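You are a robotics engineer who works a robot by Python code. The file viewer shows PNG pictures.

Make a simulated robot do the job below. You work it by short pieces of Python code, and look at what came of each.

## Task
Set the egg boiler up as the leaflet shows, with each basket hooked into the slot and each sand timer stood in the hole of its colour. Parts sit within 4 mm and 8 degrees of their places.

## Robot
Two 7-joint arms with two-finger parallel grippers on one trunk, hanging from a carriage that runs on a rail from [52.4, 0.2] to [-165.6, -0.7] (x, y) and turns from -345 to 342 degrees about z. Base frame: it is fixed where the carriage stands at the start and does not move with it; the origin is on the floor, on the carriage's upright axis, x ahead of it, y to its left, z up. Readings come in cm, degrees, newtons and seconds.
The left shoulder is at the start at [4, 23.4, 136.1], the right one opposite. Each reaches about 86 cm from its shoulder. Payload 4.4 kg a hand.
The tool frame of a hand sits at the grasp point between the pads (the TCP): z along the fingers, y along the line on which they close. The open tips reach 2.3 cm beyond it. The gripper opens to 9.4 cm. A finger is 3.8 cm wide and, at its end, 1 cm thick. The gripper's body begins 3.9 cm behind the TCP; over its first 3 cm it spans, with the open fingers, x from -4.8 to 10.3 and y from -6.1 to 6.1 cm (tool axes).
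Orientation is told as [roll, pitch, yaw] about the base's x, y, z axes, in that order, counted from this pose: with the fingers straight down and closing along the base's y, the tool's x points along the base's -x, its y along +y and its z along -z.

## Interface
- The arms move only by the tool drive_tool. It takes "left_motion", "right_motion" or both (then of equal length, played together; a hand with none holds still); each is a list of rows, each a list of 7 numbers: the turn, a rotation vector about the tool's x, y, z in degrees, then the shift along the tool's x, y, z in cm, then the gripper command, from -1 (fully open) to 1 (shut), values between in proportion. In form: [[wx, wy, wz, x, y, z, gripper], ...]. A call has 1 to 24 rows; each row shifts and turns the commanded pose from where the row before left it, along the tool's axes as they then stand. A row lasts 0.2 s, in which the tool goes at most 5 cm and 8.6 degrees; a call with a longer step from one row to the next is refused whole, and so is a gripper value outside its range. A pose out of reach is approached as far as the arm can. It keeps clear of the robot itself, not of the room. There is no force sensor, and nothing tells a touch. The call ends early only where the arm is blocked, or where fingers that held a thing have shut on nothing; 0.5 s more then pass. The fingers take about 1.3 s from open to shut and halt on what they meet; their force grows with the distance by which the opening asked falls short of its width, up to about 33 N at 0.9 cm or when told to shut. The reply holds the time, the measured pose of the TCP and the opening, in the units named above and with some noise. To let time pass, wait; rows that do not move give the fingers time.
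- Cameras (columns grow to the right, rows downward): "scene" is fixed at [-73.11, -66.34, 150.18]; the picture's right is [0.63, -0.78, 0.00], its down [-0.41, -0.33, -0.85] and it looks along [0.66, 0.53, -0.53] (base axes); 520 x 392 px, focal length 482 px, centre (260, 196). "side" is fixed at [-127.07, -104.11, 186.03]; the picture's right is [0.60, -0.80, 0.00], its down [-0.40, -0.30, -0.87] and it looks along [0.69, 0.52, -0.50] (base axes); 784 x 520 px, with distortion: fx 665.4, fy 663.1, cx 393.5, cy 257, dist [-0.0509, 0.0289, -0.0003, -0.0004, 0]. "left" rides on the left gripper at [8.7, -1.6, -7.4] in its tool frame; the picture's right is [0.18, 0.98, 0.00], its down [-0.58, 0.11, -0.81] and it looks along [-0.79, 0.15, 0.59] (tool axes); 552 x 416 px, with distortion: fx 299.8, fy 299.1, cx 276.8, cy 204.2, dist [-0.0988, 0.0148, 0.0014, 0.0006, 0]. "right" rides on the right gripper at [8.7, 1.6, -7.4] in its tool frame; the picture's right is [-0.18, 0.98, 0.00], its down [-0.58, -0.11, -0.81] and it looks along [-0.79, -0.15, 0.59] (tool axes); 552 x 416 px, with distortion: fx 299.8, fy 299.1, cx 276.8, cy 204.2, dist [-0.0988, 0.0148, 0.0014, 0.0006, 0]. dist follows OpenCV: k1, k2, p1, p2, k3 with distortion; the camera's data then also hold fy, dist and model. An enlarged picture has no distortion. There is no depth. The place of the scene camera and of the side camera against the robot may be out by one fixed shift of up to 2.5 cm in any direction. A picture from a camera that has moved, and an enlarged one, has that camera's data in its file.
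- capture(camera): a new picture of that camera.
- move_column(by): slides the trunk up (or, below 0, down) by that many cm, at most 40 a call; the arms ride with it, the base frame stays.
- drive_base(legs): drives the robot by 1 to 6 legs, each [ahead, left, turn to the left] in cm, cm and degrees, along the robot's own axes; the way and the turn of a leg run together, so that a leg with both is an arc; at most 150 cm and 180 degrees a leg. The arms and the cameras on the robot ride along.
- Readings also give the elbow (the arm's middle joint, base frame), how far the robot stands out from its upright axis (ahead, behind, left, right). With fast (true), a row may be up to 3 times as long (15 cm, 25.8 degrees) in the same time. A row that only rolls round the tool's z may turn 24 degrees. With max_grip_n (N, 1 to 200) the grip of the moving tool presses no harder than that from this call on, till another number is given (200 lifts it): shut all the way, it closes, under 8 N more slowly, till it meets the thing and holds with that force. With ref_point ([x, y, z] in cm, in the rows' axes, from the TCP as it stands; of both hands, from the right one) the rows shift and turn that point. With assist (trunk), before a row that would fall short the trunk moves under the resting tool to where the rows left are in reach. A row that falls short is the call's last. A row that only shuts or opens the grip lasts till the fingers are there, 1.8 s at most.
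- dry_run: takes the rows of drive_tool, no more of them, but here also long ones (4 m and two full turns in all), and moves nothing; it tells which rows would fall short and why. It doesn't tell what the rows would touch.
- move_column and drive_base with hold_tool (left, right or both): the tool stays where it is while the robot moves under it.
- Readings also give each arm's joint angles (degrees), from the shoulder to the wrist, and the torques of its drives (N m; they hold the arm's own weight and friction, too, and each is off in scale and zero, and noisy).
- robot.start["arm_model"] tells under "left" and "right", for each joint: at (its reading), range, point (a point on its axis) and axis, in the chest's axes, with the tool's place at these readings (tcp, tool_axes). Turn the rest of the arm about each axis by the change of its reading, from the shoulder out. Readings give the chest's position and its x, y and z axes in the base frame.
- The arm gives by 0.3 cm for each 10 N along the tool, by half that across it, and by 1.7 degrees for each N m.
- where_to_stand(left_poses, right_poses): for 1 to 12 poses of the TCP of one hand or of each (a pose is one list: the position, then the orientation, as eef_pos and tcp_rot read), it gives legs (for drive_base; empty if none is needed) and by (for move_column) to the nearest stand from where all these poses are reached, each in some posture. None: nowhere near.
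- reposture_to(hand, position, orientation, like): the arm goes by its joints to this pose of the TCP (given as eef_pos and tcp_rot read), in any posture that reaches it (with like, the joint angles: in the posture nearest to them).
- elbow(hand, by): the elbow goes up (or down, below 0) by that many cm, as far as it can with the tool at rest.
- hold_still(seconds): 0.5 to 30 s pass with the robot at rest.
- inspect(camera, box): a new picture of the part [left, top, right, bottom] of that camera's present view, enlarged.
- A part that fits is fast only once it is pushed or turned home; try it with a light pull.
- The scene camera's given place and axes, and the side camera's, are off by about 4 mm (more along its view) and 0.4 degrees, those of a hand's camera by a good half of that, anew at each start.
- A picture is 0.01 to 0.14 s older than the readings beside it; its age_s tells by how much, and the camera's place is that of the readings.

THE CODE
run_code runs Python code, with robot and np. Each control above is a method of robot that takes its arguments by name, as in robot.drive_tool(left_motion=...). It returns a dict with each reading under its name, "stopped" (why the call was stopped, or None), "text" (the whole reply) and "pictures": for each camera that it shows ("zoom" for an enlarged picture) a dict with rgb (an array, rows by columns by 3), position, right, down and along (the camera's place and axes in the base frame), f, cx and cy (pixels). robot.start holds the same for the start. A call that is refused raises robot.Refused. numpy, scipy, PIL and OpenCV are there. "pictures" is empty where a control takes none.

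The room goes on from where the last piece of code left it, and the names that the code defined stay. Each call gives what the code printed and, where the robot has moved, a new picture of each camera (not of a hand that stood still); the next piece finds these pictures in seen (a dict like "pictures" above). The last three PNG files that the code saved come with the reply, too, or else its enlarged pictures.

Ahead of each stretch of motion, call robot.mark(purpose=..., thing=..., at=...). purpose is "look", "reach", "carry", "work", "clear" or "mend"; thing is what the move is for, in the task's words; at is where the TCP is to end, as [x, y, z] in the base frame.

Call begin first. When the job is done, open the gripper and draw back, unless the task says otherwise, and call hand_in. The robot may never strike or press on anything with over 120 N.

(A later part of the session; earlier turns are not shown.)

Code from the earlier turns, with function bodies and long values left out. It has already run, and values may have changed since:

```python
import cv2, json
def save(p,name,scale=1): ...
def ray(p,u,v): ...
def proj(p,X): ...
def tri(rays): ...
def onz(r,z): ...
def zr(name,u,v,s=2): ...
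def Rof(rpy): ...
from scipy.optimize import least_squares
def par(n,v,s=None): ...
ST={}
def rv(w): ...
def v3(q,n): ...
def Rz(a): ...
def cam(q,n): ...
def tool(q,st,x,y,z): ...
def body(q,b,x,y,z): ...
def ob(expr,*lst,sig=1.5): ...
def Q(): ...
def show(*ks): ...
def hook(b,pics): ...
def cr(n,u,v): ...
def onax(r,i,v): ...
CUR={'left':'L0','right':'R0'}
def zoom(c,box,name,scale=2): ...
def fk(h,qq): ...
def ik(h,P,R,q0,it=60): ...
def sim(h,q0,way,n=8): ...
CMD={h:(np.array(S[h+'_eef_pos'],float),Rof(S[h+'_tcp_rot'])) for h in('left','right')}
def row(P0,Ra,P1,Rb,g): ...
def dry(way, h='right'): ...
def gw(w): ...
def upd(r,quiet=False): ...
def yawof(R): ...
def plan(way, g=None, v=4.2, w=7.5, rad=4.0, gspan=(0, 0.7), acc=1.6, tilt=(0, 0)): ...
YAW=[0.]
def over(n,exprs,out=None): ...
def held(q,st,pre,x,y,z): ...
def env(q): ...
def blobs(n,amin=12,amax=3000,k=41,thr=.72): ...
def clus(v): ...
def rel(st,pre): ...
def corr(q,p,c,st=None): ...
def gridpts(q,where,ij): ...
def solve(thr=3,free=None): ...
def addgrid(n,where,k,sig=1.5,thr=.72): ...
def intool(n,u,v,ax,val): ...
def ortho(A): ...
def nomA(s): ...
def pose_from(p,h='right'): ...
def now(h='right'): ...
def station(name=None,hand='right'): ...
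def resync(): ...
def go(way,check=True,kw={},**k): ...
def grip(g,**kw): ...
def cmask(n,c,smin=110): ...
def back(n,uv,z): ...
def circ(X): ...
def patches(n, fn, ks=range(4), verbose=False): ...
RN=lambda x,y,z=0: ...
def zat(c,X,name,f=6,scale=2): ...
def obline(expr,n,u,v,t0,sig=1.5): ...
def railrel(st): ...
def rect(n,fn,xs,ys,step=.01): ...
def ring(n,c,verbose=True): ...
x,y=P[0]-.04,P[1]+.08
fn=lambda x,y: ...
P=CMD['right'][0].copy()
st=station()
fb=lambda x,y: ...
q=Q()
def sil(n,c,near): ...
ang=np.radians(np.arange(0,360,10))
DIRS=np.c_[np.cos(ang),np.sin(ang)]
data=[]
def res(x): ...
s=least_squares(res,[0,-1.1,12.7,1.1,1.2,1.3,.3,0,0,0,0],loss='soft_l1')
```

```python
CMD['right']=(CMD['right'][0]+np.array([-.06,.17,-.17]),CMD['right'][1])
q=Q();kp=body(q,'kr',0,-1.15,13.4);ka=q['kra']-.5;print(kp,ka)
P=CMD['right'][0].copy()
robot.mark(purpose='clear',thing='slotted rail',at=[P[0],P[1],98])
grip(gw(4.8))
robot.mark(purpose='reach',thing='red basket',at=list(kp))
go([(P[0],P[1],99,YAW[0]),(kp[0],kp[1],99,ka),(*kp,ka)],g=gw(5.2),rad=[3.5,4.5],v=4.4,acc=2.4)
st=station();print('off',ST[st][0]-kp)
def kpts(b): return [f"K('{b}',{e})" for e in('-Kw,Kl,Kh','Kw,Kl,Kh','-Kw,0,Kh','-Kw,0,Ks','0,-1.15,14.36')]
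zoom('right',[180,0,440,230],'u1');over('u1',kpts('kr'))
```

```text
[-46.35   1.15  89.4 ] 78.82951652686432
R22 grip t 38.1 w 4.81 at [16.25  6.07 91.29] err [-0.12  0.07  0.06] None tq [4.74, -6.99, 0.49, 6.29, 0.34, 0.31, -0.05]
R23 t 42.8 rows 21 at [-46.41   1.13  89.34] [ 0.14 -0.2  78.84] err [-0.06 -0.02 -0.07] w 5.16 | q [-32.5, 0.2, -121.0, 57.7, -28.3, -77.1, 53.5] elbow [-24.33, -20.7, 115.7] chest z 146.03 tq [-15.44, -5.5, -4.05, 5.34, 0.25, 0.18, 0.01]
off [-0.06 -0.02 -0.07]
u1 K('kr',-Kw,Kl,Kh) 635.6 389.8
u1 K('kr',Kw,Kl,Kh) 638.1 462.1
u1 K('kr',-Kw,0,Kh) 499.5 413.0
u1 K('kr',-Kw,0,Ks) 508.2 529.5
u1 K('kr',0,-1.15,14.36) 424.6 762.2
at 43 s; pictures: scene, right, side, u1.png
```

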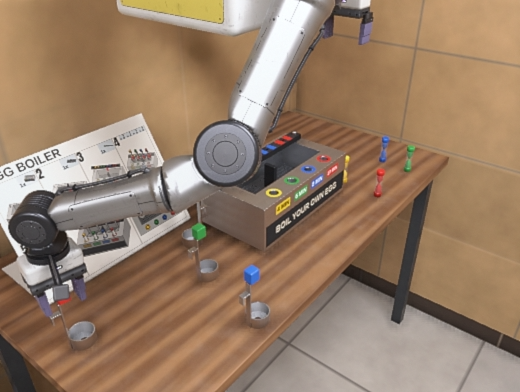

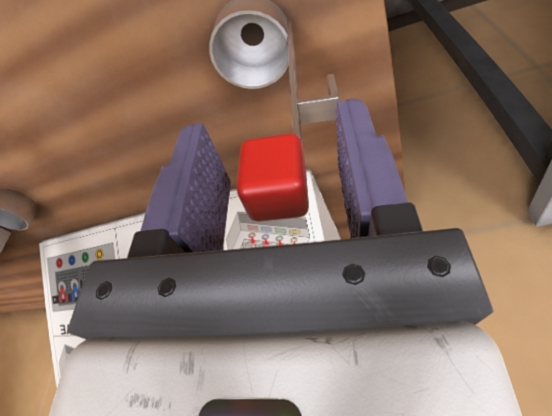

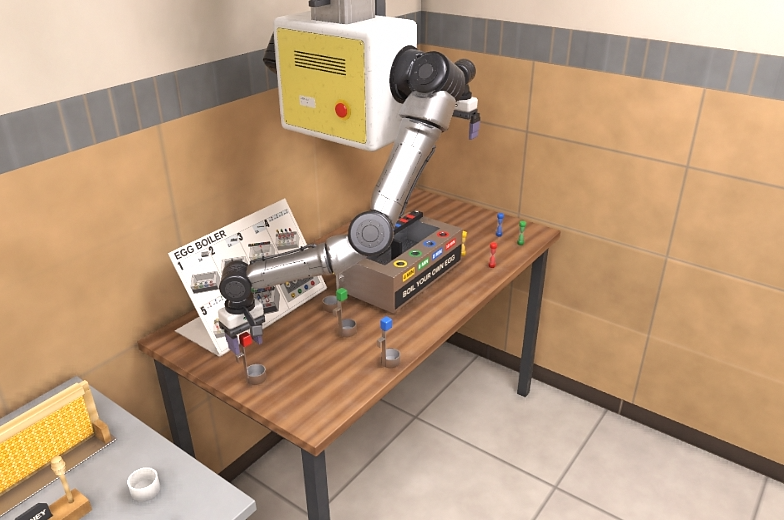

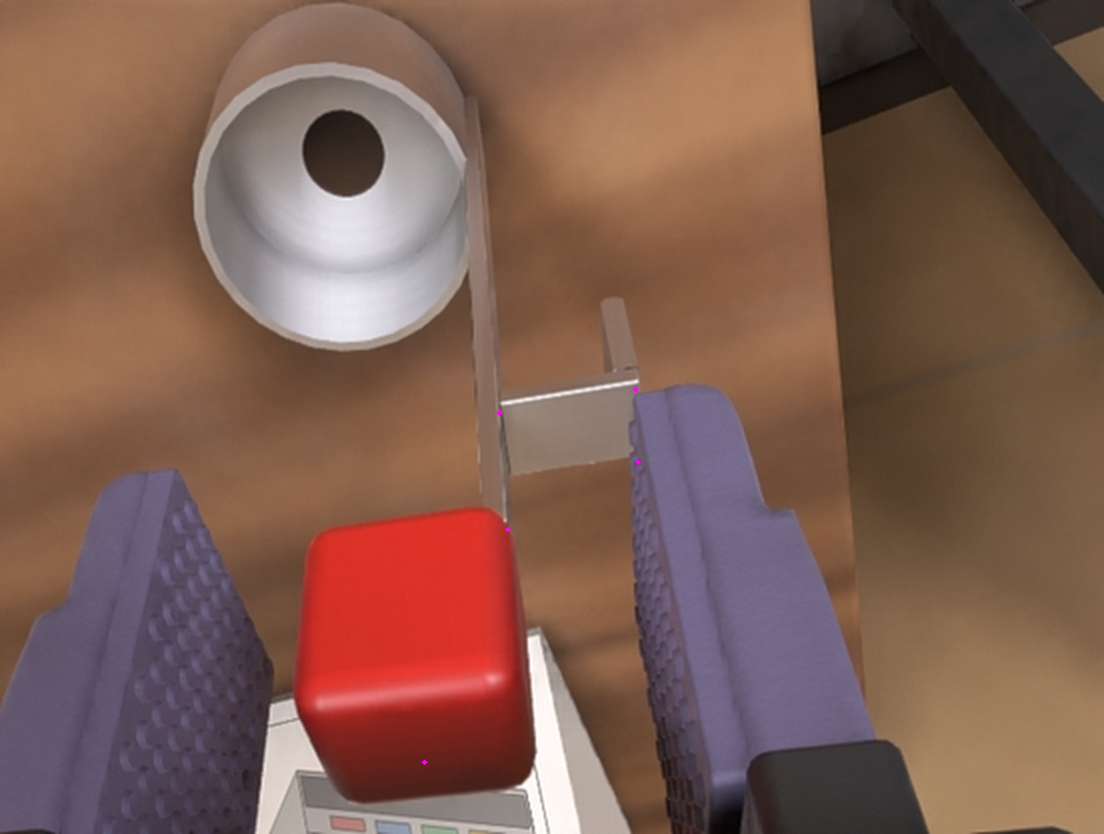

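```python
ob("K('kr',-Kw,Kl,Kh)",('u1',638,381),sig=2);ob("K('kr',-Kw,0,Kh)",('u1',501,404),sig=2);ob("K('kr',Kw,0,Kh)",('u1',511,474),sig=2);ob("K('kr',-Kw,0,Ks)",('u1',507,521),sig=3)
ob("K('kr',-Kw+.1,Kl-.15,Kt)",('u1',612,297),('t2',484,665),sig=3)
ob("K('kr',-Kw,Kl,Kh)",('t2',388,419),sig=4);ob("K('kr',Kw,Kl,Kh)",('t2',314,303),sig=4);ob("K('kr',-Kw,0,Kh)",('t2',699,268),sig=4)
ob("K('kb',-Kw+.1,Kl-.1,Kt)",('t1',508,656),sig=4);ob("K('kb',-Kw,Kl,Kh)",('t1',498,411),sig=4);ob("K('kb',Kw,Kl,Kh)",('t1',360,319),sig=4);ob("K('kb',-Kw,0,Kh)",('t1',710,258),sig=4)
solve(free=['k','K',st]);show('k','K',st);q=Q()
rim=np.array([(194,195),(205,135),(240,93),(300,66),(360,66),(420,94),(452,128),(205,250),(245,308),(300,343),(350,350),(410,336),(452,298)],float)
for z in(2.8,3,3.2,3.4):
    c,r_=circ(back('u1',rim,q['zt']+z));print(z,Rz(-q['kra'])@(np.r_[c,0]-body(q,'kr',0,0,0)),r_)
grip(1)
st=station();zoom('right',[265,45,375,130],'u2')
```

```text
cost 165.5 rms 0.65  h1 0.18 p1 0.19 s2 0.34 c2 0.28 p5 0.22 p4 0.25 q4 0.21 q5 0.20 q1 0.23 q2 0.29
  out K('kr',-Kw,0,Ks) ('kr', 357, 275) [-6.26  0.81]
krx=-47.49±0.01; kry=1.34±0.03; kra=78.77±0.54; kbx=-22.07±0.02; kby=-22.19±0.02; kba=84.94±0.57; kgx=-18.47±0.02; kgy=-4.49±0.02; kga=85.52±0.95; kyx=-6.85±0.04; kyy=5.99±0.04; kya=-102.69±1.22; Kw=0.58±0.01; Kl=1.80±0.01; Kh=9.25±0.02; Kt=7.14±0.03; Ks=11.52±0.03; R23_p0=0.04±0.02; R23_r0=0.01±0.04; R23_p1=0.09±0.03; R23_r1=-0.00±0.04; R23_p2=0.05±0.04; R23_r2=-0.00±0.04
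2.8 [ -0.24  -2.63 -76.  ] 2.501268672979051
3 [ -0.34  -2.6  -76.  ] 2.4733905842958483
3.2 [ -0.43  -2.56 -76.  ] 2.4455124956128618
3.4 [ -0.53  -2.53 -76.  ] 2.4176344069289706
R24 grip t 43.7 w 2.33 at [-46.55   1.26  89.27] err [-0.21  0.11 -0.13] None tq [-15.94, -6.14, -4.03, 5.76, 0.19, 0.12, -0.01]
at 44 s; pictures: scene, right, side, u2.png
```

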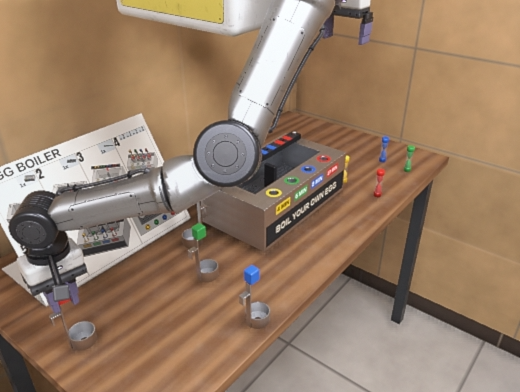

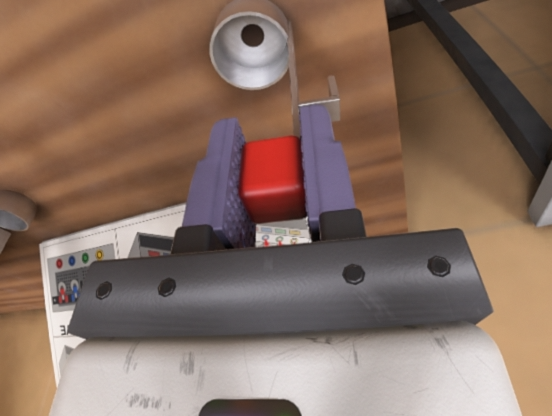

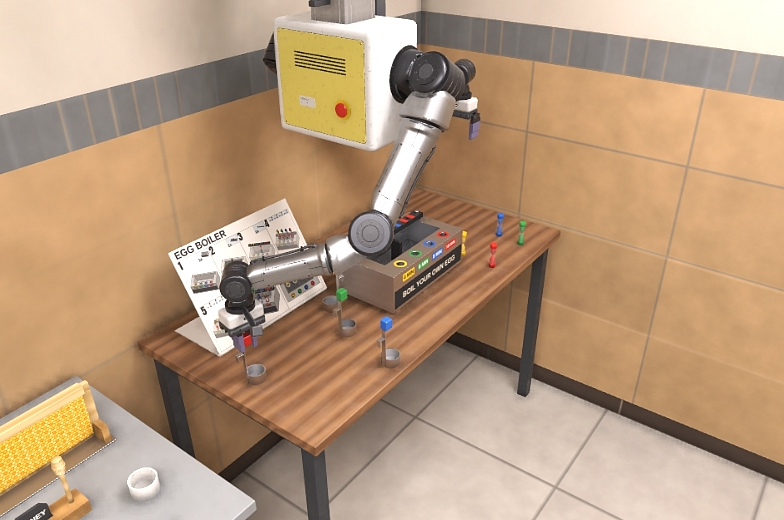

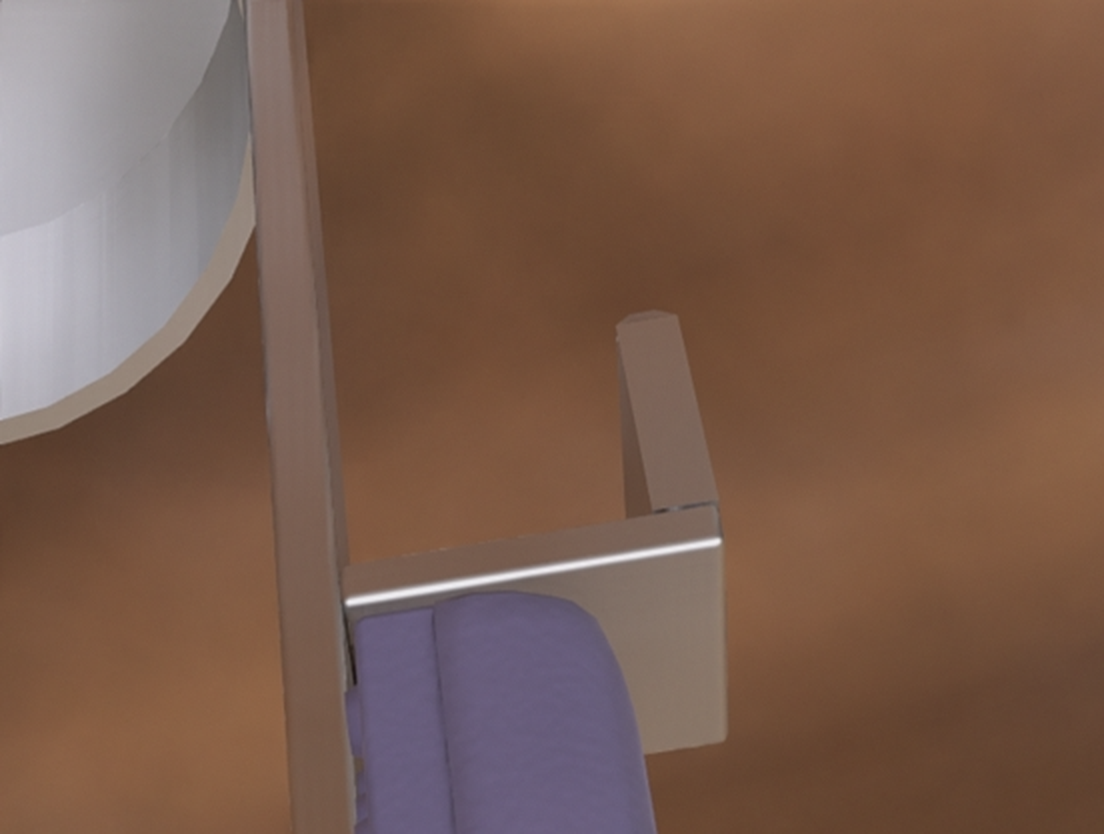

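```python
def slot(k): 
    q=Q();return body(q,'B',(k-1.5)*q['Rs'],q['Bpy'],q['BH']+q['RH'])
print(intool('u2',721,542,2,13.3-9.25),intool('u2',648,321,2,13.3-7.3))
s_=slot(3);a=Q()['Ba'];tx,ty=s_[0]+.15,s_[1]-2.82
robot.mark(purpose='carry',thing='red basket',at=[tx,ty,s_[2]+4.3])
P=CMD['right'][0].copy()
way=[(P[0],P[1],100,YAW[0]),(-30,0,105.5,62),(tx,ty-.9,105.5,a),(tx,ty-.15,s_[2]+6.2+.55,a)]
rows,*_=plan(way,rad=[6,8,2.5],v=4.8,acc=2.4);print(len(rows),robot.dry_run(right_motion=rows[:24])['text'])
```

```text
[0.67 2.94 4.05] [0.68 2.81 6.  ]
22 right hand would fall short: row 17, 18, 19 (row 17: the arm would meet the robot's body; short by 4.7 cm and 5.0 degrees; another posture of the arm reaches the last pose; with assist the robot looks for a place from which the rows are in reach)
at 44 s; pictures: scene, side
```

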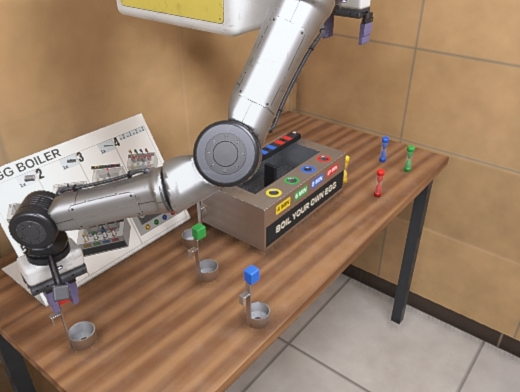

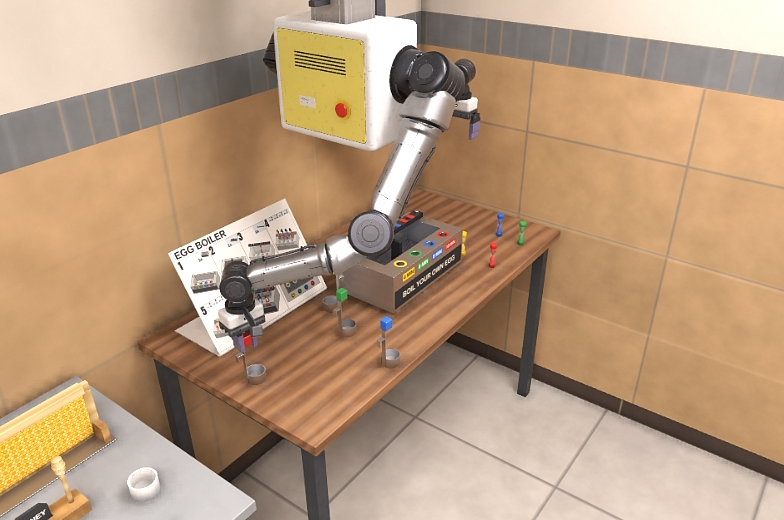

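```python
for z1,z2 in((105.5,104.5),(105.5,104),(105.5,103.5),(105,103)):
    way=[(P[0],P[1],100,YAW[0]),(-30,.5,z1,62),(-4,1,z1-.3,34),(tx,ty-.9,z2,a),(tx,ty-.15,s_[2]+6.2+.55,a)]
    rows,*_=plan(way,rad=[6,8,8,2.5],v=4.8,acc=2.4);print(z1,z2,len(rows),robot.dry_run(right_motion=rows[:24])['text'])
for dz in (0,3,5):
  print(dz,dry([(P[0],P[1],100,YAW[0],0,dz),(-30,0,105.5,62,0,dz),(0,1,105.5,30,0,dz),(10,1,105.5,20,0,dz),(20,2,105.5,10,0,dz),(tx,ty-.9,105.5,a,0,dz),(tx,ty,95,a,0,dz)]))
```

```text
105.5 104.5 22 right hand would fall short: row 18, 19 (row 18: the arm would meet the robot's body; short by 4.9 cm and 5.0 degrees; another posture of the arm reaches the last pose; with assist the robot looks for a place from which the rows are in reach)
105.5 104 22 every row is in reach
105.5 103.5 22 every row is in reach
105 103 22 every row is in reach
0 right hand would fall short: row 5, 6 (row 5: the arm would meet the robot's body; short by 6.4 cm and 6.0 degrees; another posture of the arm reaches the last pose; with assist the robot looks for a place from which the rows are in reach)
3 every row is in reach
5 every row is in reach
at 44 s; pictures: scene, side
```

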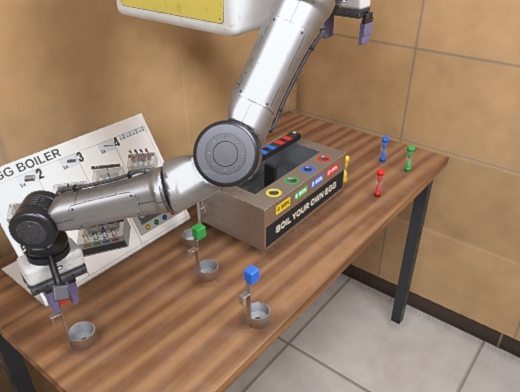

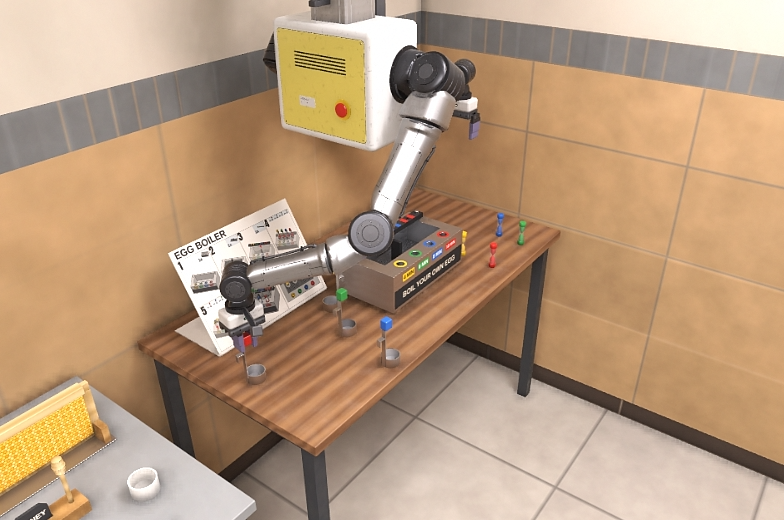

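```python
way=[(P[0],P[1],100,YAW[0]),(-30,.5,105.5,58),(-4,1,105.2,24),(23,1.6,103.7,a),(tx,ty-.5,s_[2]+6.2+1.2,a)]
go(way,rad=[6,8,8,3],v=4.8,acc=3.4)
st=station();zoom('right',[265,45,375,130],'u3')
zat('scene',s_+np.array([0,0,1.5]),'u4',f=12);zat('side',s_+np.array([0,0,1.5]),'u5',f=12)
```

```text
R25 t 48.6 rows 22 at [27.64  2.72 97.98] [ 0.13 -0.26  0.25] err [-0.14 -0.06  0.04] w 2.33 | q [1.5, -9.7, -34.1, 96.8, -7.5, -103.2, 32.9] elbow [0.6, -15.04, 109.75] chest z 146.07 tq [7.31, -9.35, -1.69, 6.8, 0.16, 0.18, -0.04]
at 49 s; pictures: scene, right, side, u3.png, u4.png, u5.png
```

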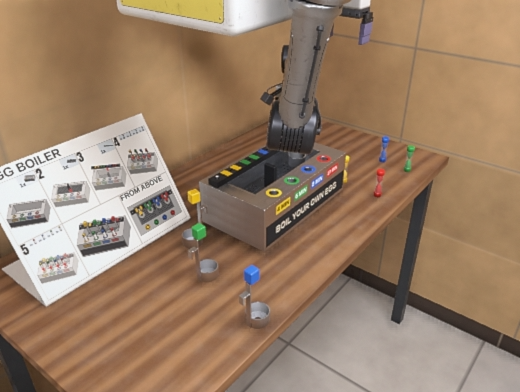

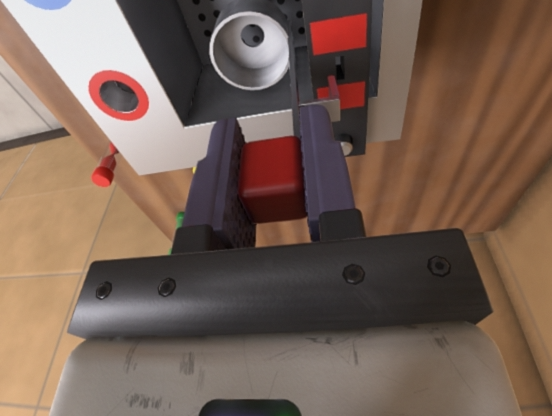

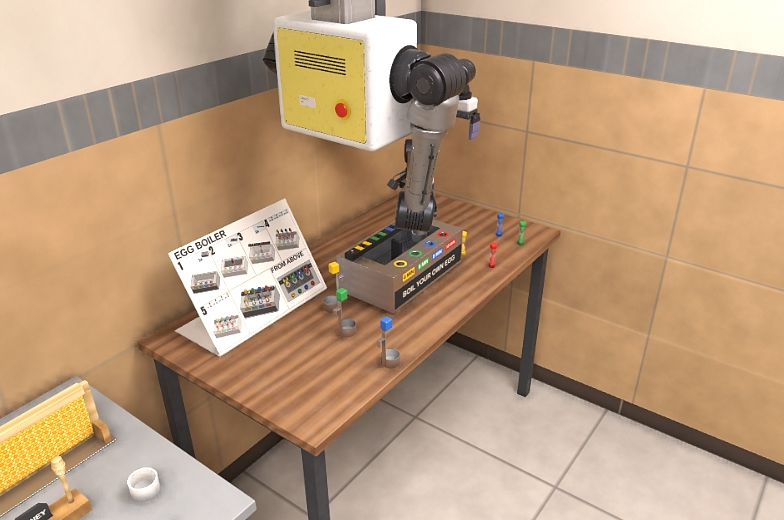

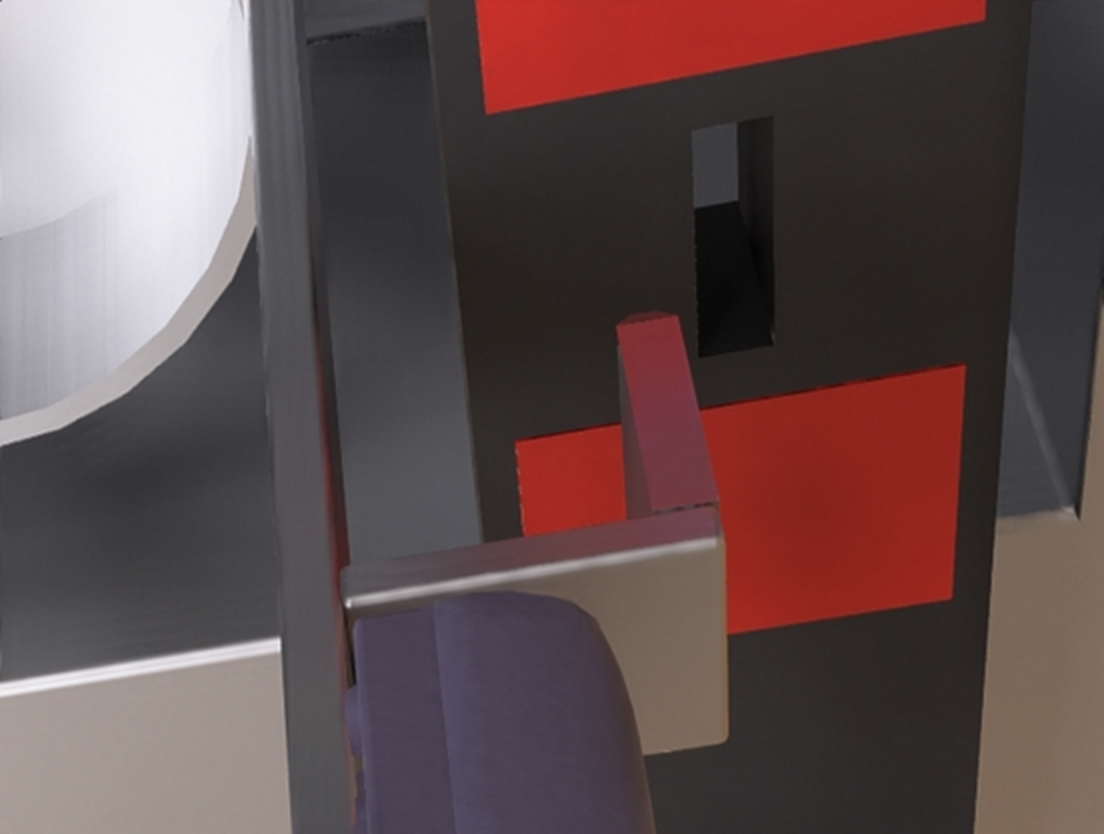

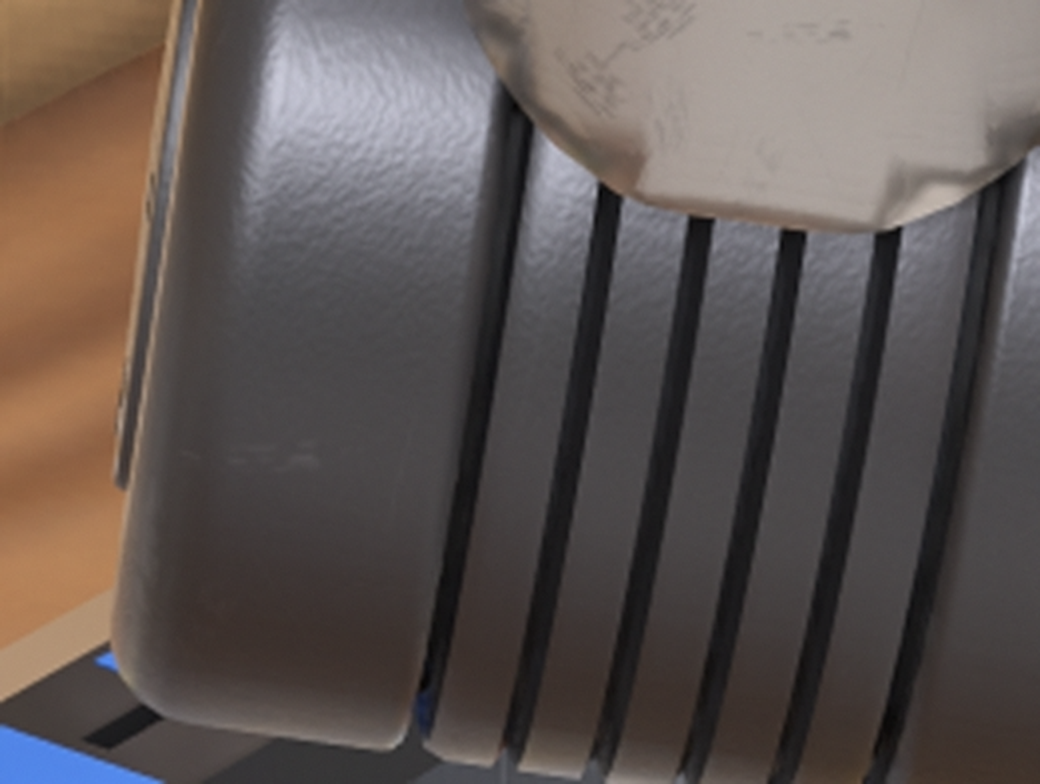

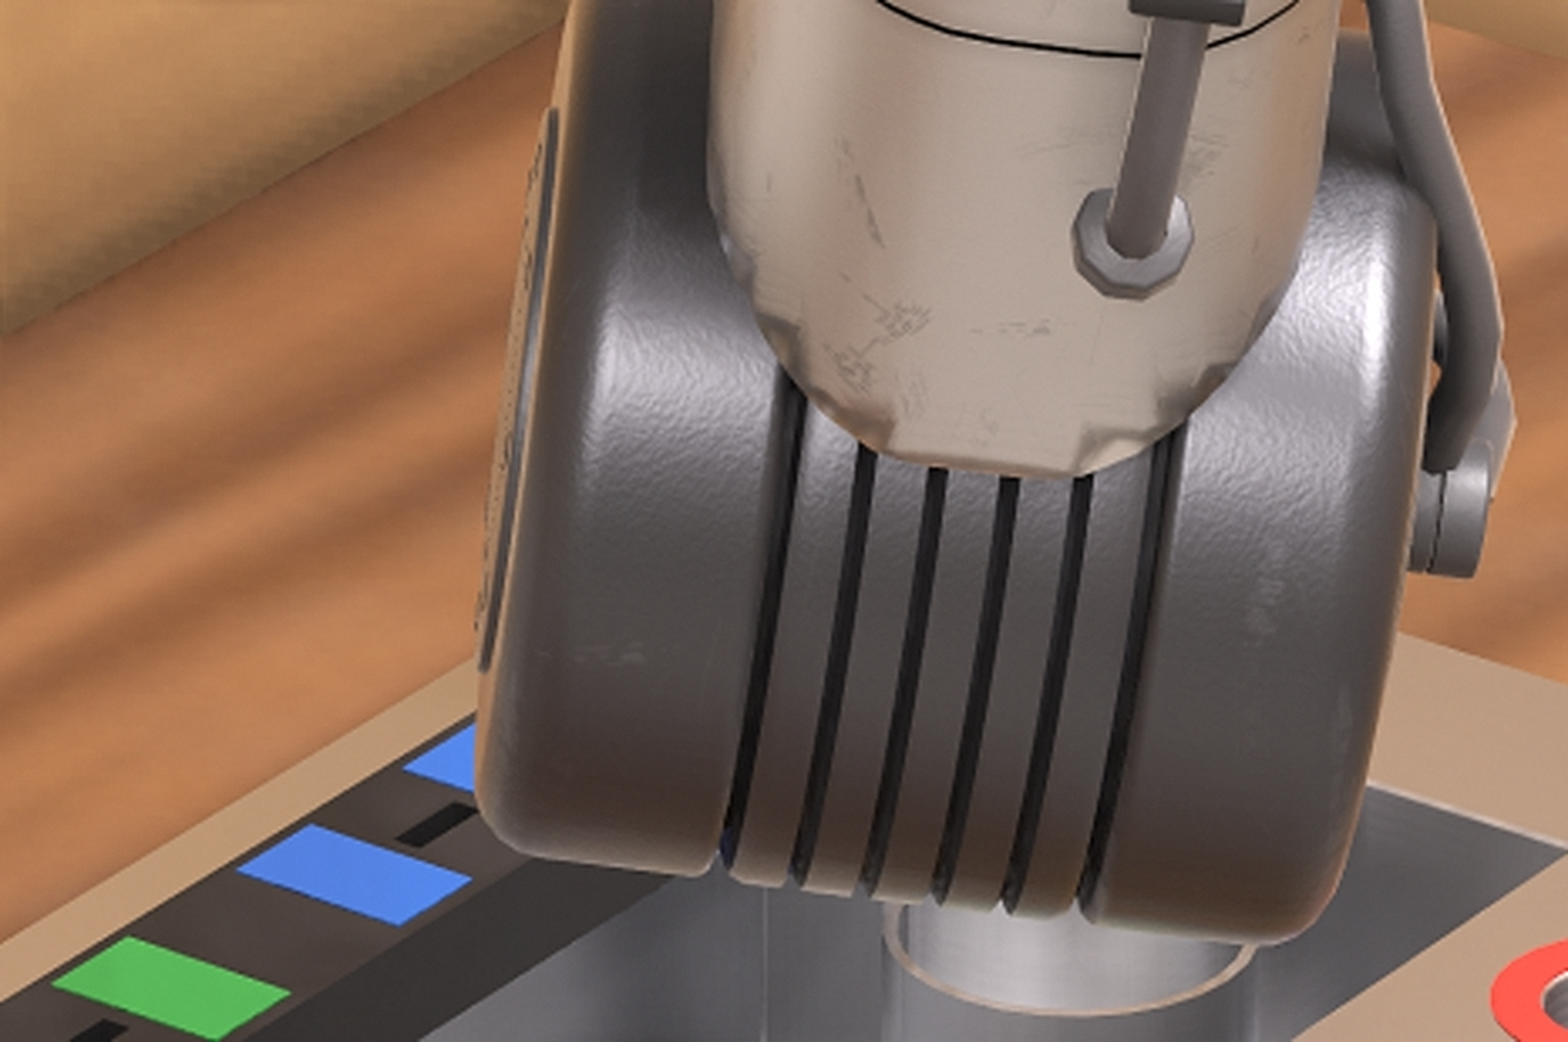

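```python
def toolframe(st):
    q=Q();O=tool(q,st,0,0,0);return O,np.stack([tool(q,st,*e)-O for e in np.eye(3)],1)
def edgepts(n,fn,x0,hx=.8,hy=1.3):
    # edge points of one colour patch: list of (axis, model value, pixel)
    w,gx,gy,ok,Hh=rect(n,fn,(x0-1.3,x0+1.3),(-1.8,1.8));ch=w-w.mean(2,keepdims=True)
    sat=np.linalg.norm(ch,axis=2);core=ok&(abs(gx-x0)<.6)&(abs(gy)<1.1);core&=sat>=np.percentile(sat[core],75)
    u=np.median(ch[core],0);t=(ch@u)/(u@u);out=[]
    def cross(v,c,k):
        i=np.nonzero((v[:-1]>.5)&(v[1:]<=.5))[0]
        if len(i)!=1 or not k.all() or v[:5].min()<.8 or v[-3:].max()>.25: return None
        i=i[0];return c[i]+(c[i+1]-c[i])*(v[i]-.5)/(v[i]-v[i+1])
    for s in(-1,1):
        L=[]
        for y in np.arange(-1.1,1.11,.1):
            j=np.argmin(abs(gy[:,0]-y));idx=np.nonzero(abs(gx[0]-x0-s*hx)<.25)[0][::s];c=cross(t[j,idx],gx[j,idx],ok[j,idx])
            if c is not None: L.append((c,gy[j,0]))
        if len(L)>4:
            L=np.array(L);L=L[abs(L[:,0]-np.median(L[:,0]))<.025];out+=[(0,x0+s*hx,p) for p in cv2.perspectiveTransform(L[None],Hh)[0]]
        L=[]
        for x in np.arange(-.6,.61,.1):
            j=np.argmin(abs(gx[0]-x-x0));idx=np.nonzero(abs(gy[:,0]-s*hy)<.2)[0][::s];c=cross(t[idx,j],gy[idx,j],ok[idx,j])
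            if c is not None: L.append((gx[0,j],c))
        if len(L)>4:
            L=np.array(L);L=L[abs(L[:,1]-np.median(L[:,1]))<.025];out+=[(1,s*hy,p) for p in cv2.perspectiveTransform(L[None],Hh)[0]]
    return out
def slotfit(n,k,near=-1):
    q=Q();s0=slot(k);A=Rz(q['Ba']);fn=lambda x,y:s0+A@np.array([x,y,.04])
    E=edgepts(n,fn,near*1.8);uv=np.array([e[2] for e in E]);ax=np.array([e[0] for e in E]);val=np.array([e[1] for e in E])
    def res(d):
        X=(back(n,uv,s0[2]+.04+d[2])-s0-d)@A;return np.r_[(X[np.arange(len(E)),ax]-val)/.02,d[2]/.15]
    s=least_squares(res,np.zeros(3),loss='soft_l1');print('slot shift',s.x,'n',len(E),'rms %.3f'%(.02*s.fun[:-1].std()));return s0+s.x
zoom('right',[265,0,395,125],'u6')
sw=slotfit('u6',3);O,A=toolframe(st)
print('slot corners',back('u3',np.array([(692.,129),(773,116),(774,345),(699,357)]),sw[2])-sw)
print('patch corners',back('u3',np.array([(487.,114),(985,20),(516,442),(966,365),(951,598)]),sw[2]+.04)-sw)
for z in(5.9,6,6.1):
    tb=intool('u3',648,320.5,2,z)-[.59,0,0];print(z,tb,'tab-slot',O+A@tb-sw)
print('hook', intool('u3',721,541,2,4.05),intool('u3',728,741,2,4.05),intool('u3',345,604,2,4.05),intool('u3',684,506,2,4.3))
```

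```text
slot shift [-0.23  0.04  0.14] n 72 rms 0.003
slot corners [[-0.69 -0.21  0.  ]
 [-0.68  0.22  0.  ]
 [ 0.66  0.22  0.  ]
 [ 0.66 -0.2   0.  ]]
patch corners [[-0.99 -1.29  0.04]
 [-1.    1.29  0.04]
 [ 0.98 -1.28  0.04]
 [ 0.97  1.31  0.04]
 [ 2.56  1.31  0.04]]
5.9 [0.15 2.8  5.9 ] tab-slot [ 0.11 -0.61  1.4 ]
6 [0.09 2.81 6.  ] tab-slot [ 0.17 -0.6   1.31]
6.1 [0.03 2.82 6.1 ] tab-slot [ 0.23 -0.59  1.21]
hook [0.68 2.94 4.05] [-0.51  2.96  4.05] [0.66 1.13 4.05] [0.73 2.8  4.3 ]
at 49 s; pictures: u6.png
```

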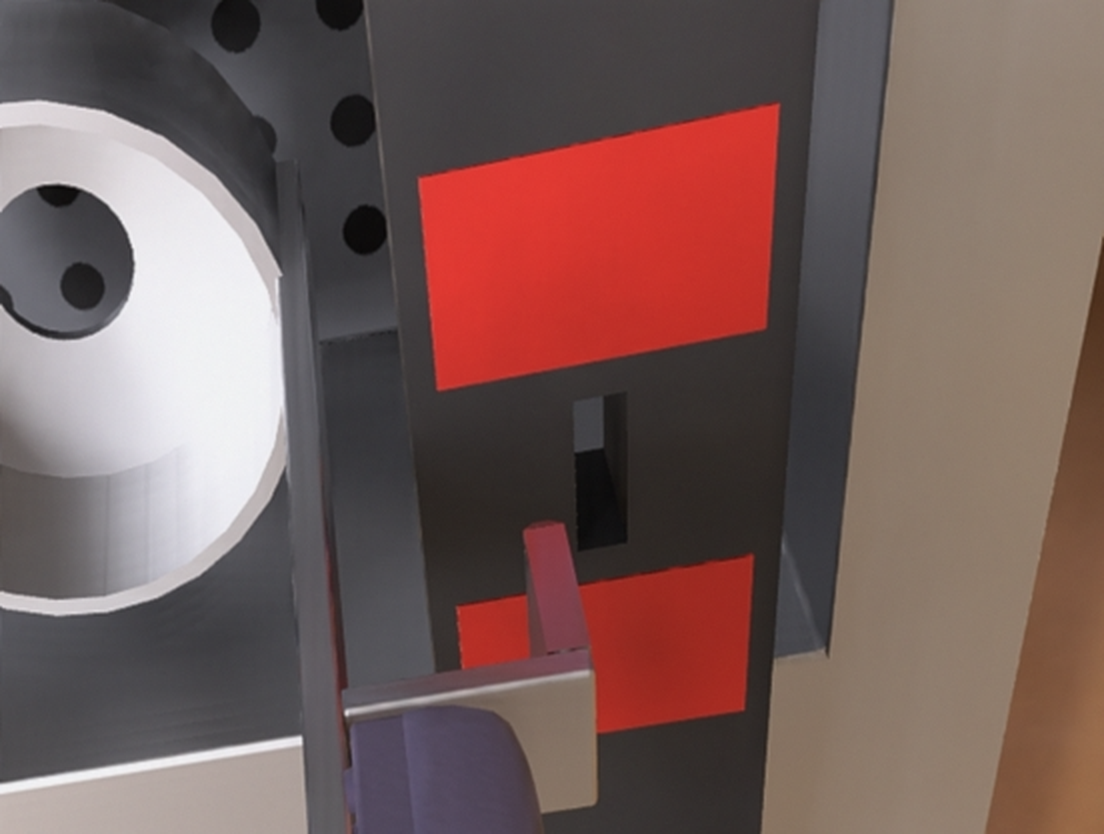

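```python
def slotfit(n,k,near=-1):
    q=Q();s0=slot(k);A=Rz(q['Ba']);d0=np.zeros(3)
    for it in range(2):
        fn=lambda x,y:s0+d0+A@np.array([x,y,.04])
        E=edgepts(n,fn,near*1.8)
        if it:
            try: E+=edgepts(n,fn,-near*1.8)
            except Exception: pass
        uv=np.array([e[2] for e in E]);ax=np.array([e[0] for e in E]);val=np.array([e[1] for e in E])
        sg=np.where(ax==1,np.sign(val),np.sign(val)*np.sign(abs(val)-1.8))
        def res(d):
            X=(back(n,uv,s0[2]+.04+d[2])-s0-d[:3])@A;return np.r_[(X[np.arange(len(E)),ax]-val-sg*d[3])/.03,d[2]/.07,d[3]/.02]
        s=least_squares(res,np.zeros(4),loss='cauchy');d0=s.x[:3]
    print('slot shift',s.x.round(3),'n',len(E),'rms %.3f'%(.03*s.fun[:-2].std()));return s0+d0
TAB=intool('u3',648,320.5,2,6.0)-[.59,0,0]
def tabrel(k,name,near=-1,box=[265,0,395,130],scale=2):
    st=CUR['right']
    if st not in ST: station()
    zoom('right',box,name,scale);sw=slotfit(name,k,near);O,A=toolframe(st);d=O+A@TAB-sw;print('tab-slot',d);return d
d=tabrel(3,'u6',scale=0)
P=CMD['right'][0].copy()
go([(P[0]-d[0],P[1]-d[1],P[2]-d[2]+.42,YAW[0])],v=.6)
d=tabrel(3,'u7')
```

```text
slot shift [-0.17  0.06  0.    0.01] n 120 rms 0.005
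tab-slot [ 0.1  -0.62  1.44]
R26 t 49.9 rows 5 at [27.65  3.49 96.84] [-0.01 -0.22  0.31] err [-0.03  0.09 -0.07] w 2.33 | q [3.3, -8.0, -37.2, 94.3, -4.6, -101.5, 36.7] elbow [1.66, -16.23, 109.54] chest z 146.06 tq [7.92, -8.94, -0.88, 6.92, 0.22, 0.18, -0.12]
slot shift [-0.06  0.06 -0.02  0.01] n 96 rms 0.006
tab-slot [-0.    0.14  0.33]
at 50 s; pictures: scene, right, side, u7.png
```

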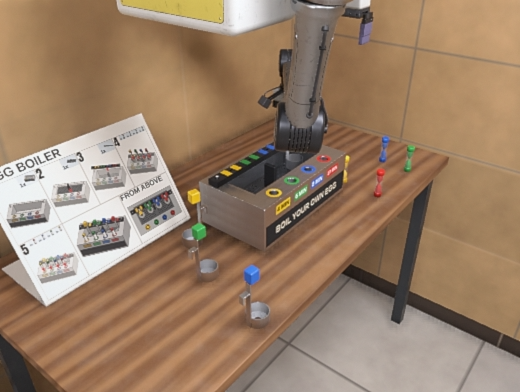

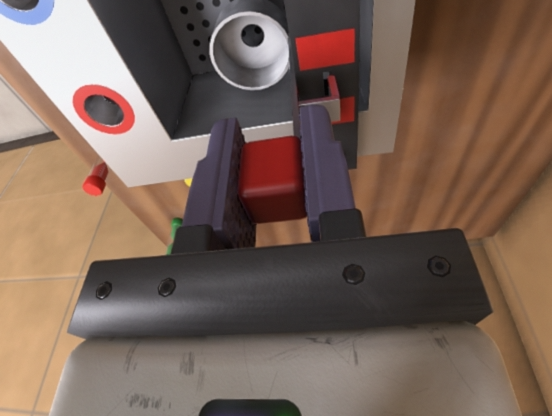

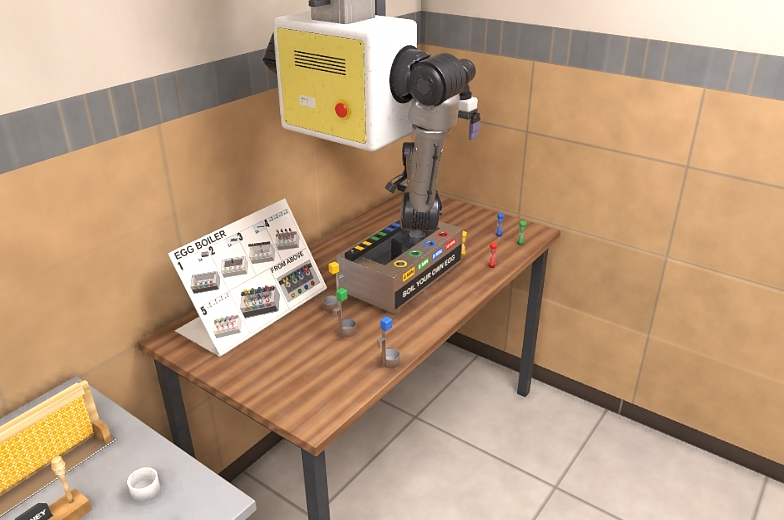

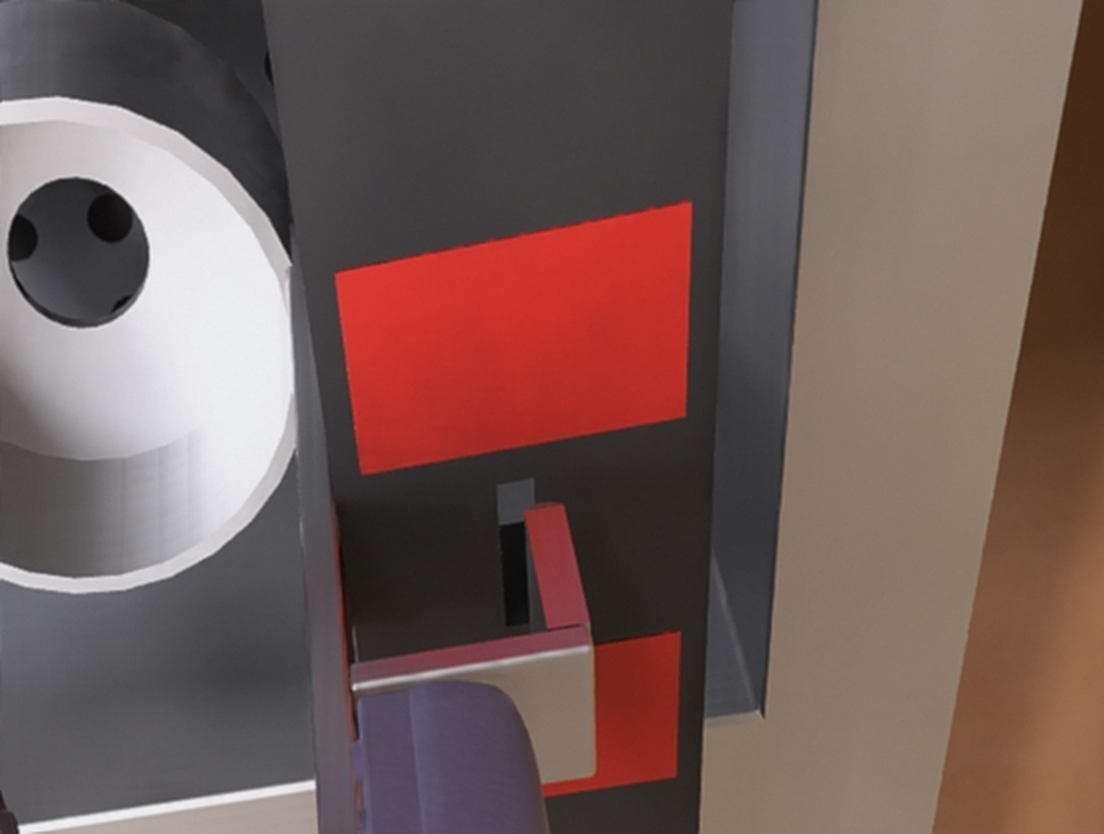

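```python
P=CMD['right'][0].copy()
go([(P[0],P[1]-.11,P[2]-.08,YAW[0]),(P[0],P[1]-.11,P[2]-.72,YAW[0])],v=.25,rad=.05,acc=.6)
d=tabrel(3,'u7')
```

```text
R27 t 51.1 rows 5 at [27.67  3.31 96.18] [ 0.18 -0.34  0.23] err [-0.01  0.02 -0.02] w 2.33 | q [3.2, -7.8, -37.0, 93.4, -4.5, -100.3, 36.6] elbow [1.93, -16.6, 109.58] chest z 146.06 tq [7.58, -8.57, -1.11, 6.87, 0.12, 0.06, -0.02]
slot shift [-0.15  0.06 -0.03  0.01] n 84 rms 0.005
tab-slot [ 0.13 -0.02 -0.33]
at 51 s; pictures: scene, right, side, u7.png
```

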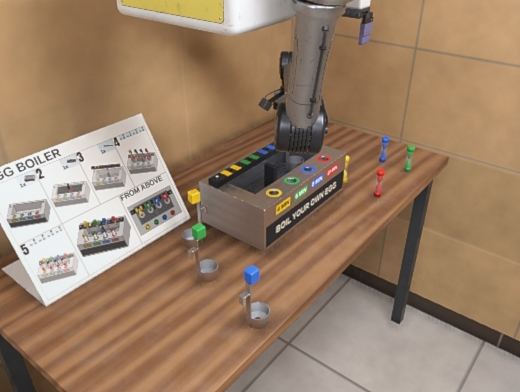

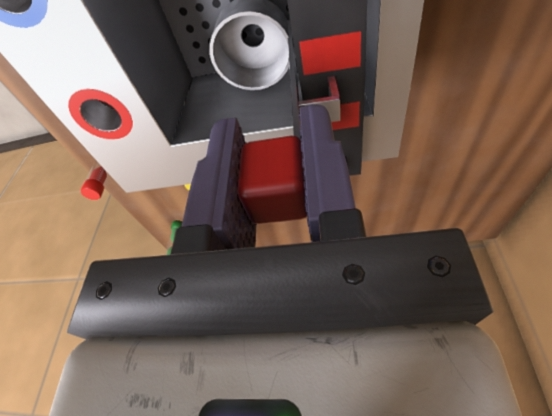

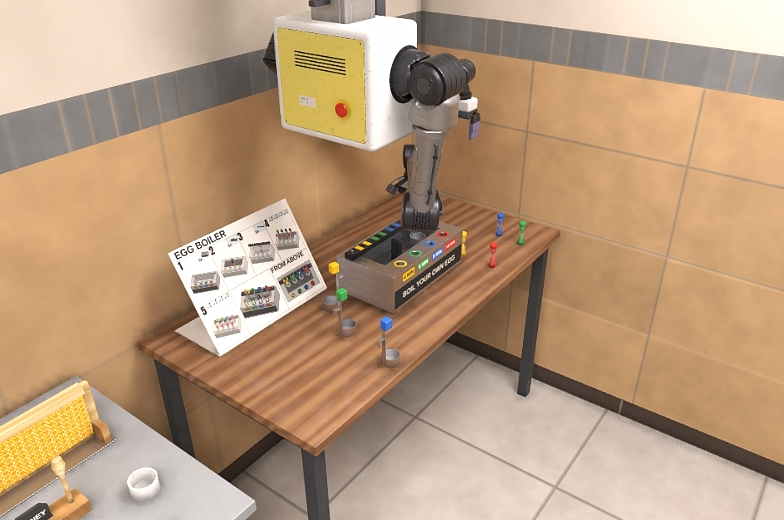

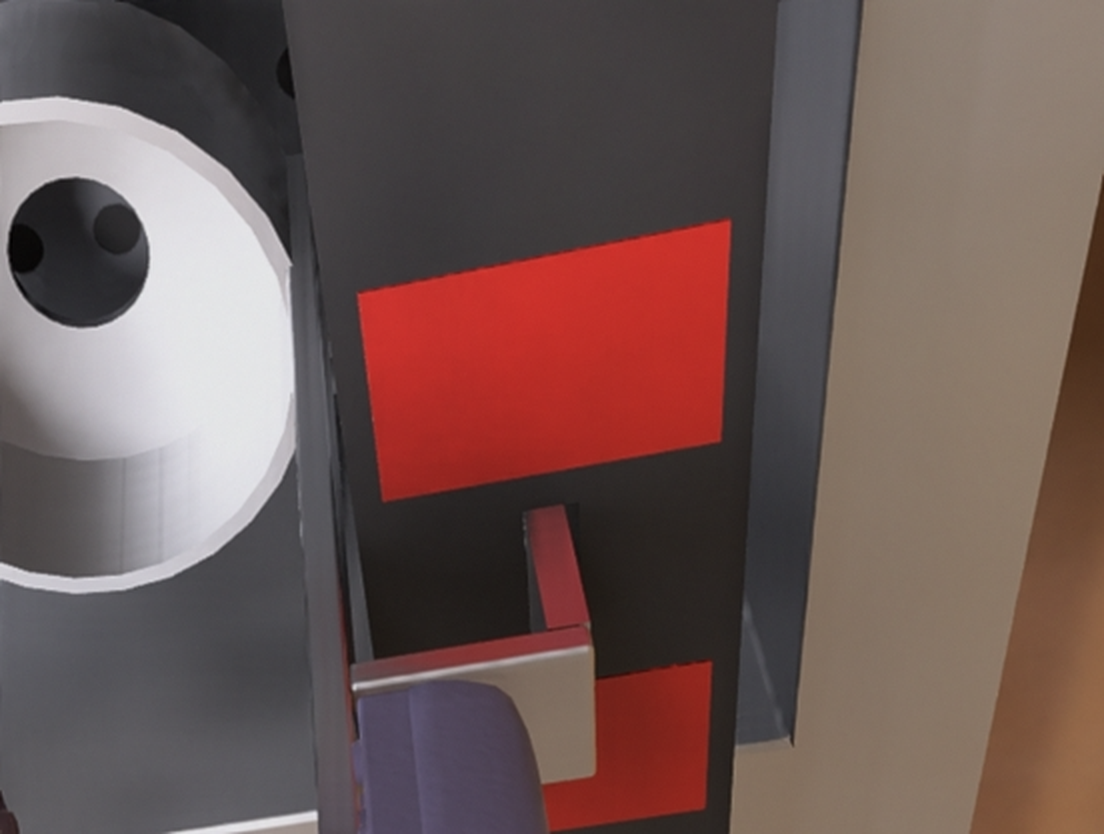

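```python
P=CMD['right'][0].copy()
go([(P[0]-.06,P[1],P[2]-1.45,YAW[0])],v=.6)
d=tabrel(3,'u7')
```

```text
R28 t 52.6 rows 5 at [27.58  3.1  94.77] [ 0.09 -0.36  0.05] err [-0.04 -0.19  0.03] w 2.33 | q [3.0, -7.6, -36.9, 91.1, -4.5, -97.7, 36.8] elbow [1.8, -16.69, 109.28] chest z 146.06 tq [6.89, -8.55, -1.47, 6.36, 0.42, -0.25, -0.15]
Traceback (most recent call last):
  File "code55", line 20, in tabrel
    zoom('right',box,name,scale);sw=slotfit(name,k,near);O,A=toolframe(st);d=O+A@TAB-sw;print('tab-slot',d);return d
                                    ~~~~~~~^^^^^^^^^^^^^
  File "code55", line 14, in slotfit
    s=least_squares(res,np.zeros(4),loss='cauchy');d0=s.x[:3]
  File "code55", line 13, in res
    X=(back(n,uv,s0[2]+.04+d[2])-s0-d[:3])@A;return np.r_[(X[np.arange(len(E)),ax]-val-sg*d[3])/.03,d[2]/.07,d[3]/.02]
       ~~~~^^^^^^^^^^^^^^^^^^^^^
  File "code38", line 8, in back
    c=cam(Q(),n);d=np.outer((uv[:,0]/2-c['cx'])/c['f'],c['right'])+np.outer((uv[:,1]/2-c['cy'])/c['f'],c['down'])+c['along']
                             ~~^^^^^
IndexError: too many indices for array: array is 1-dimensional, but 2 were indexed
at 53 s; pictures: scene, right, side, u7.png
```

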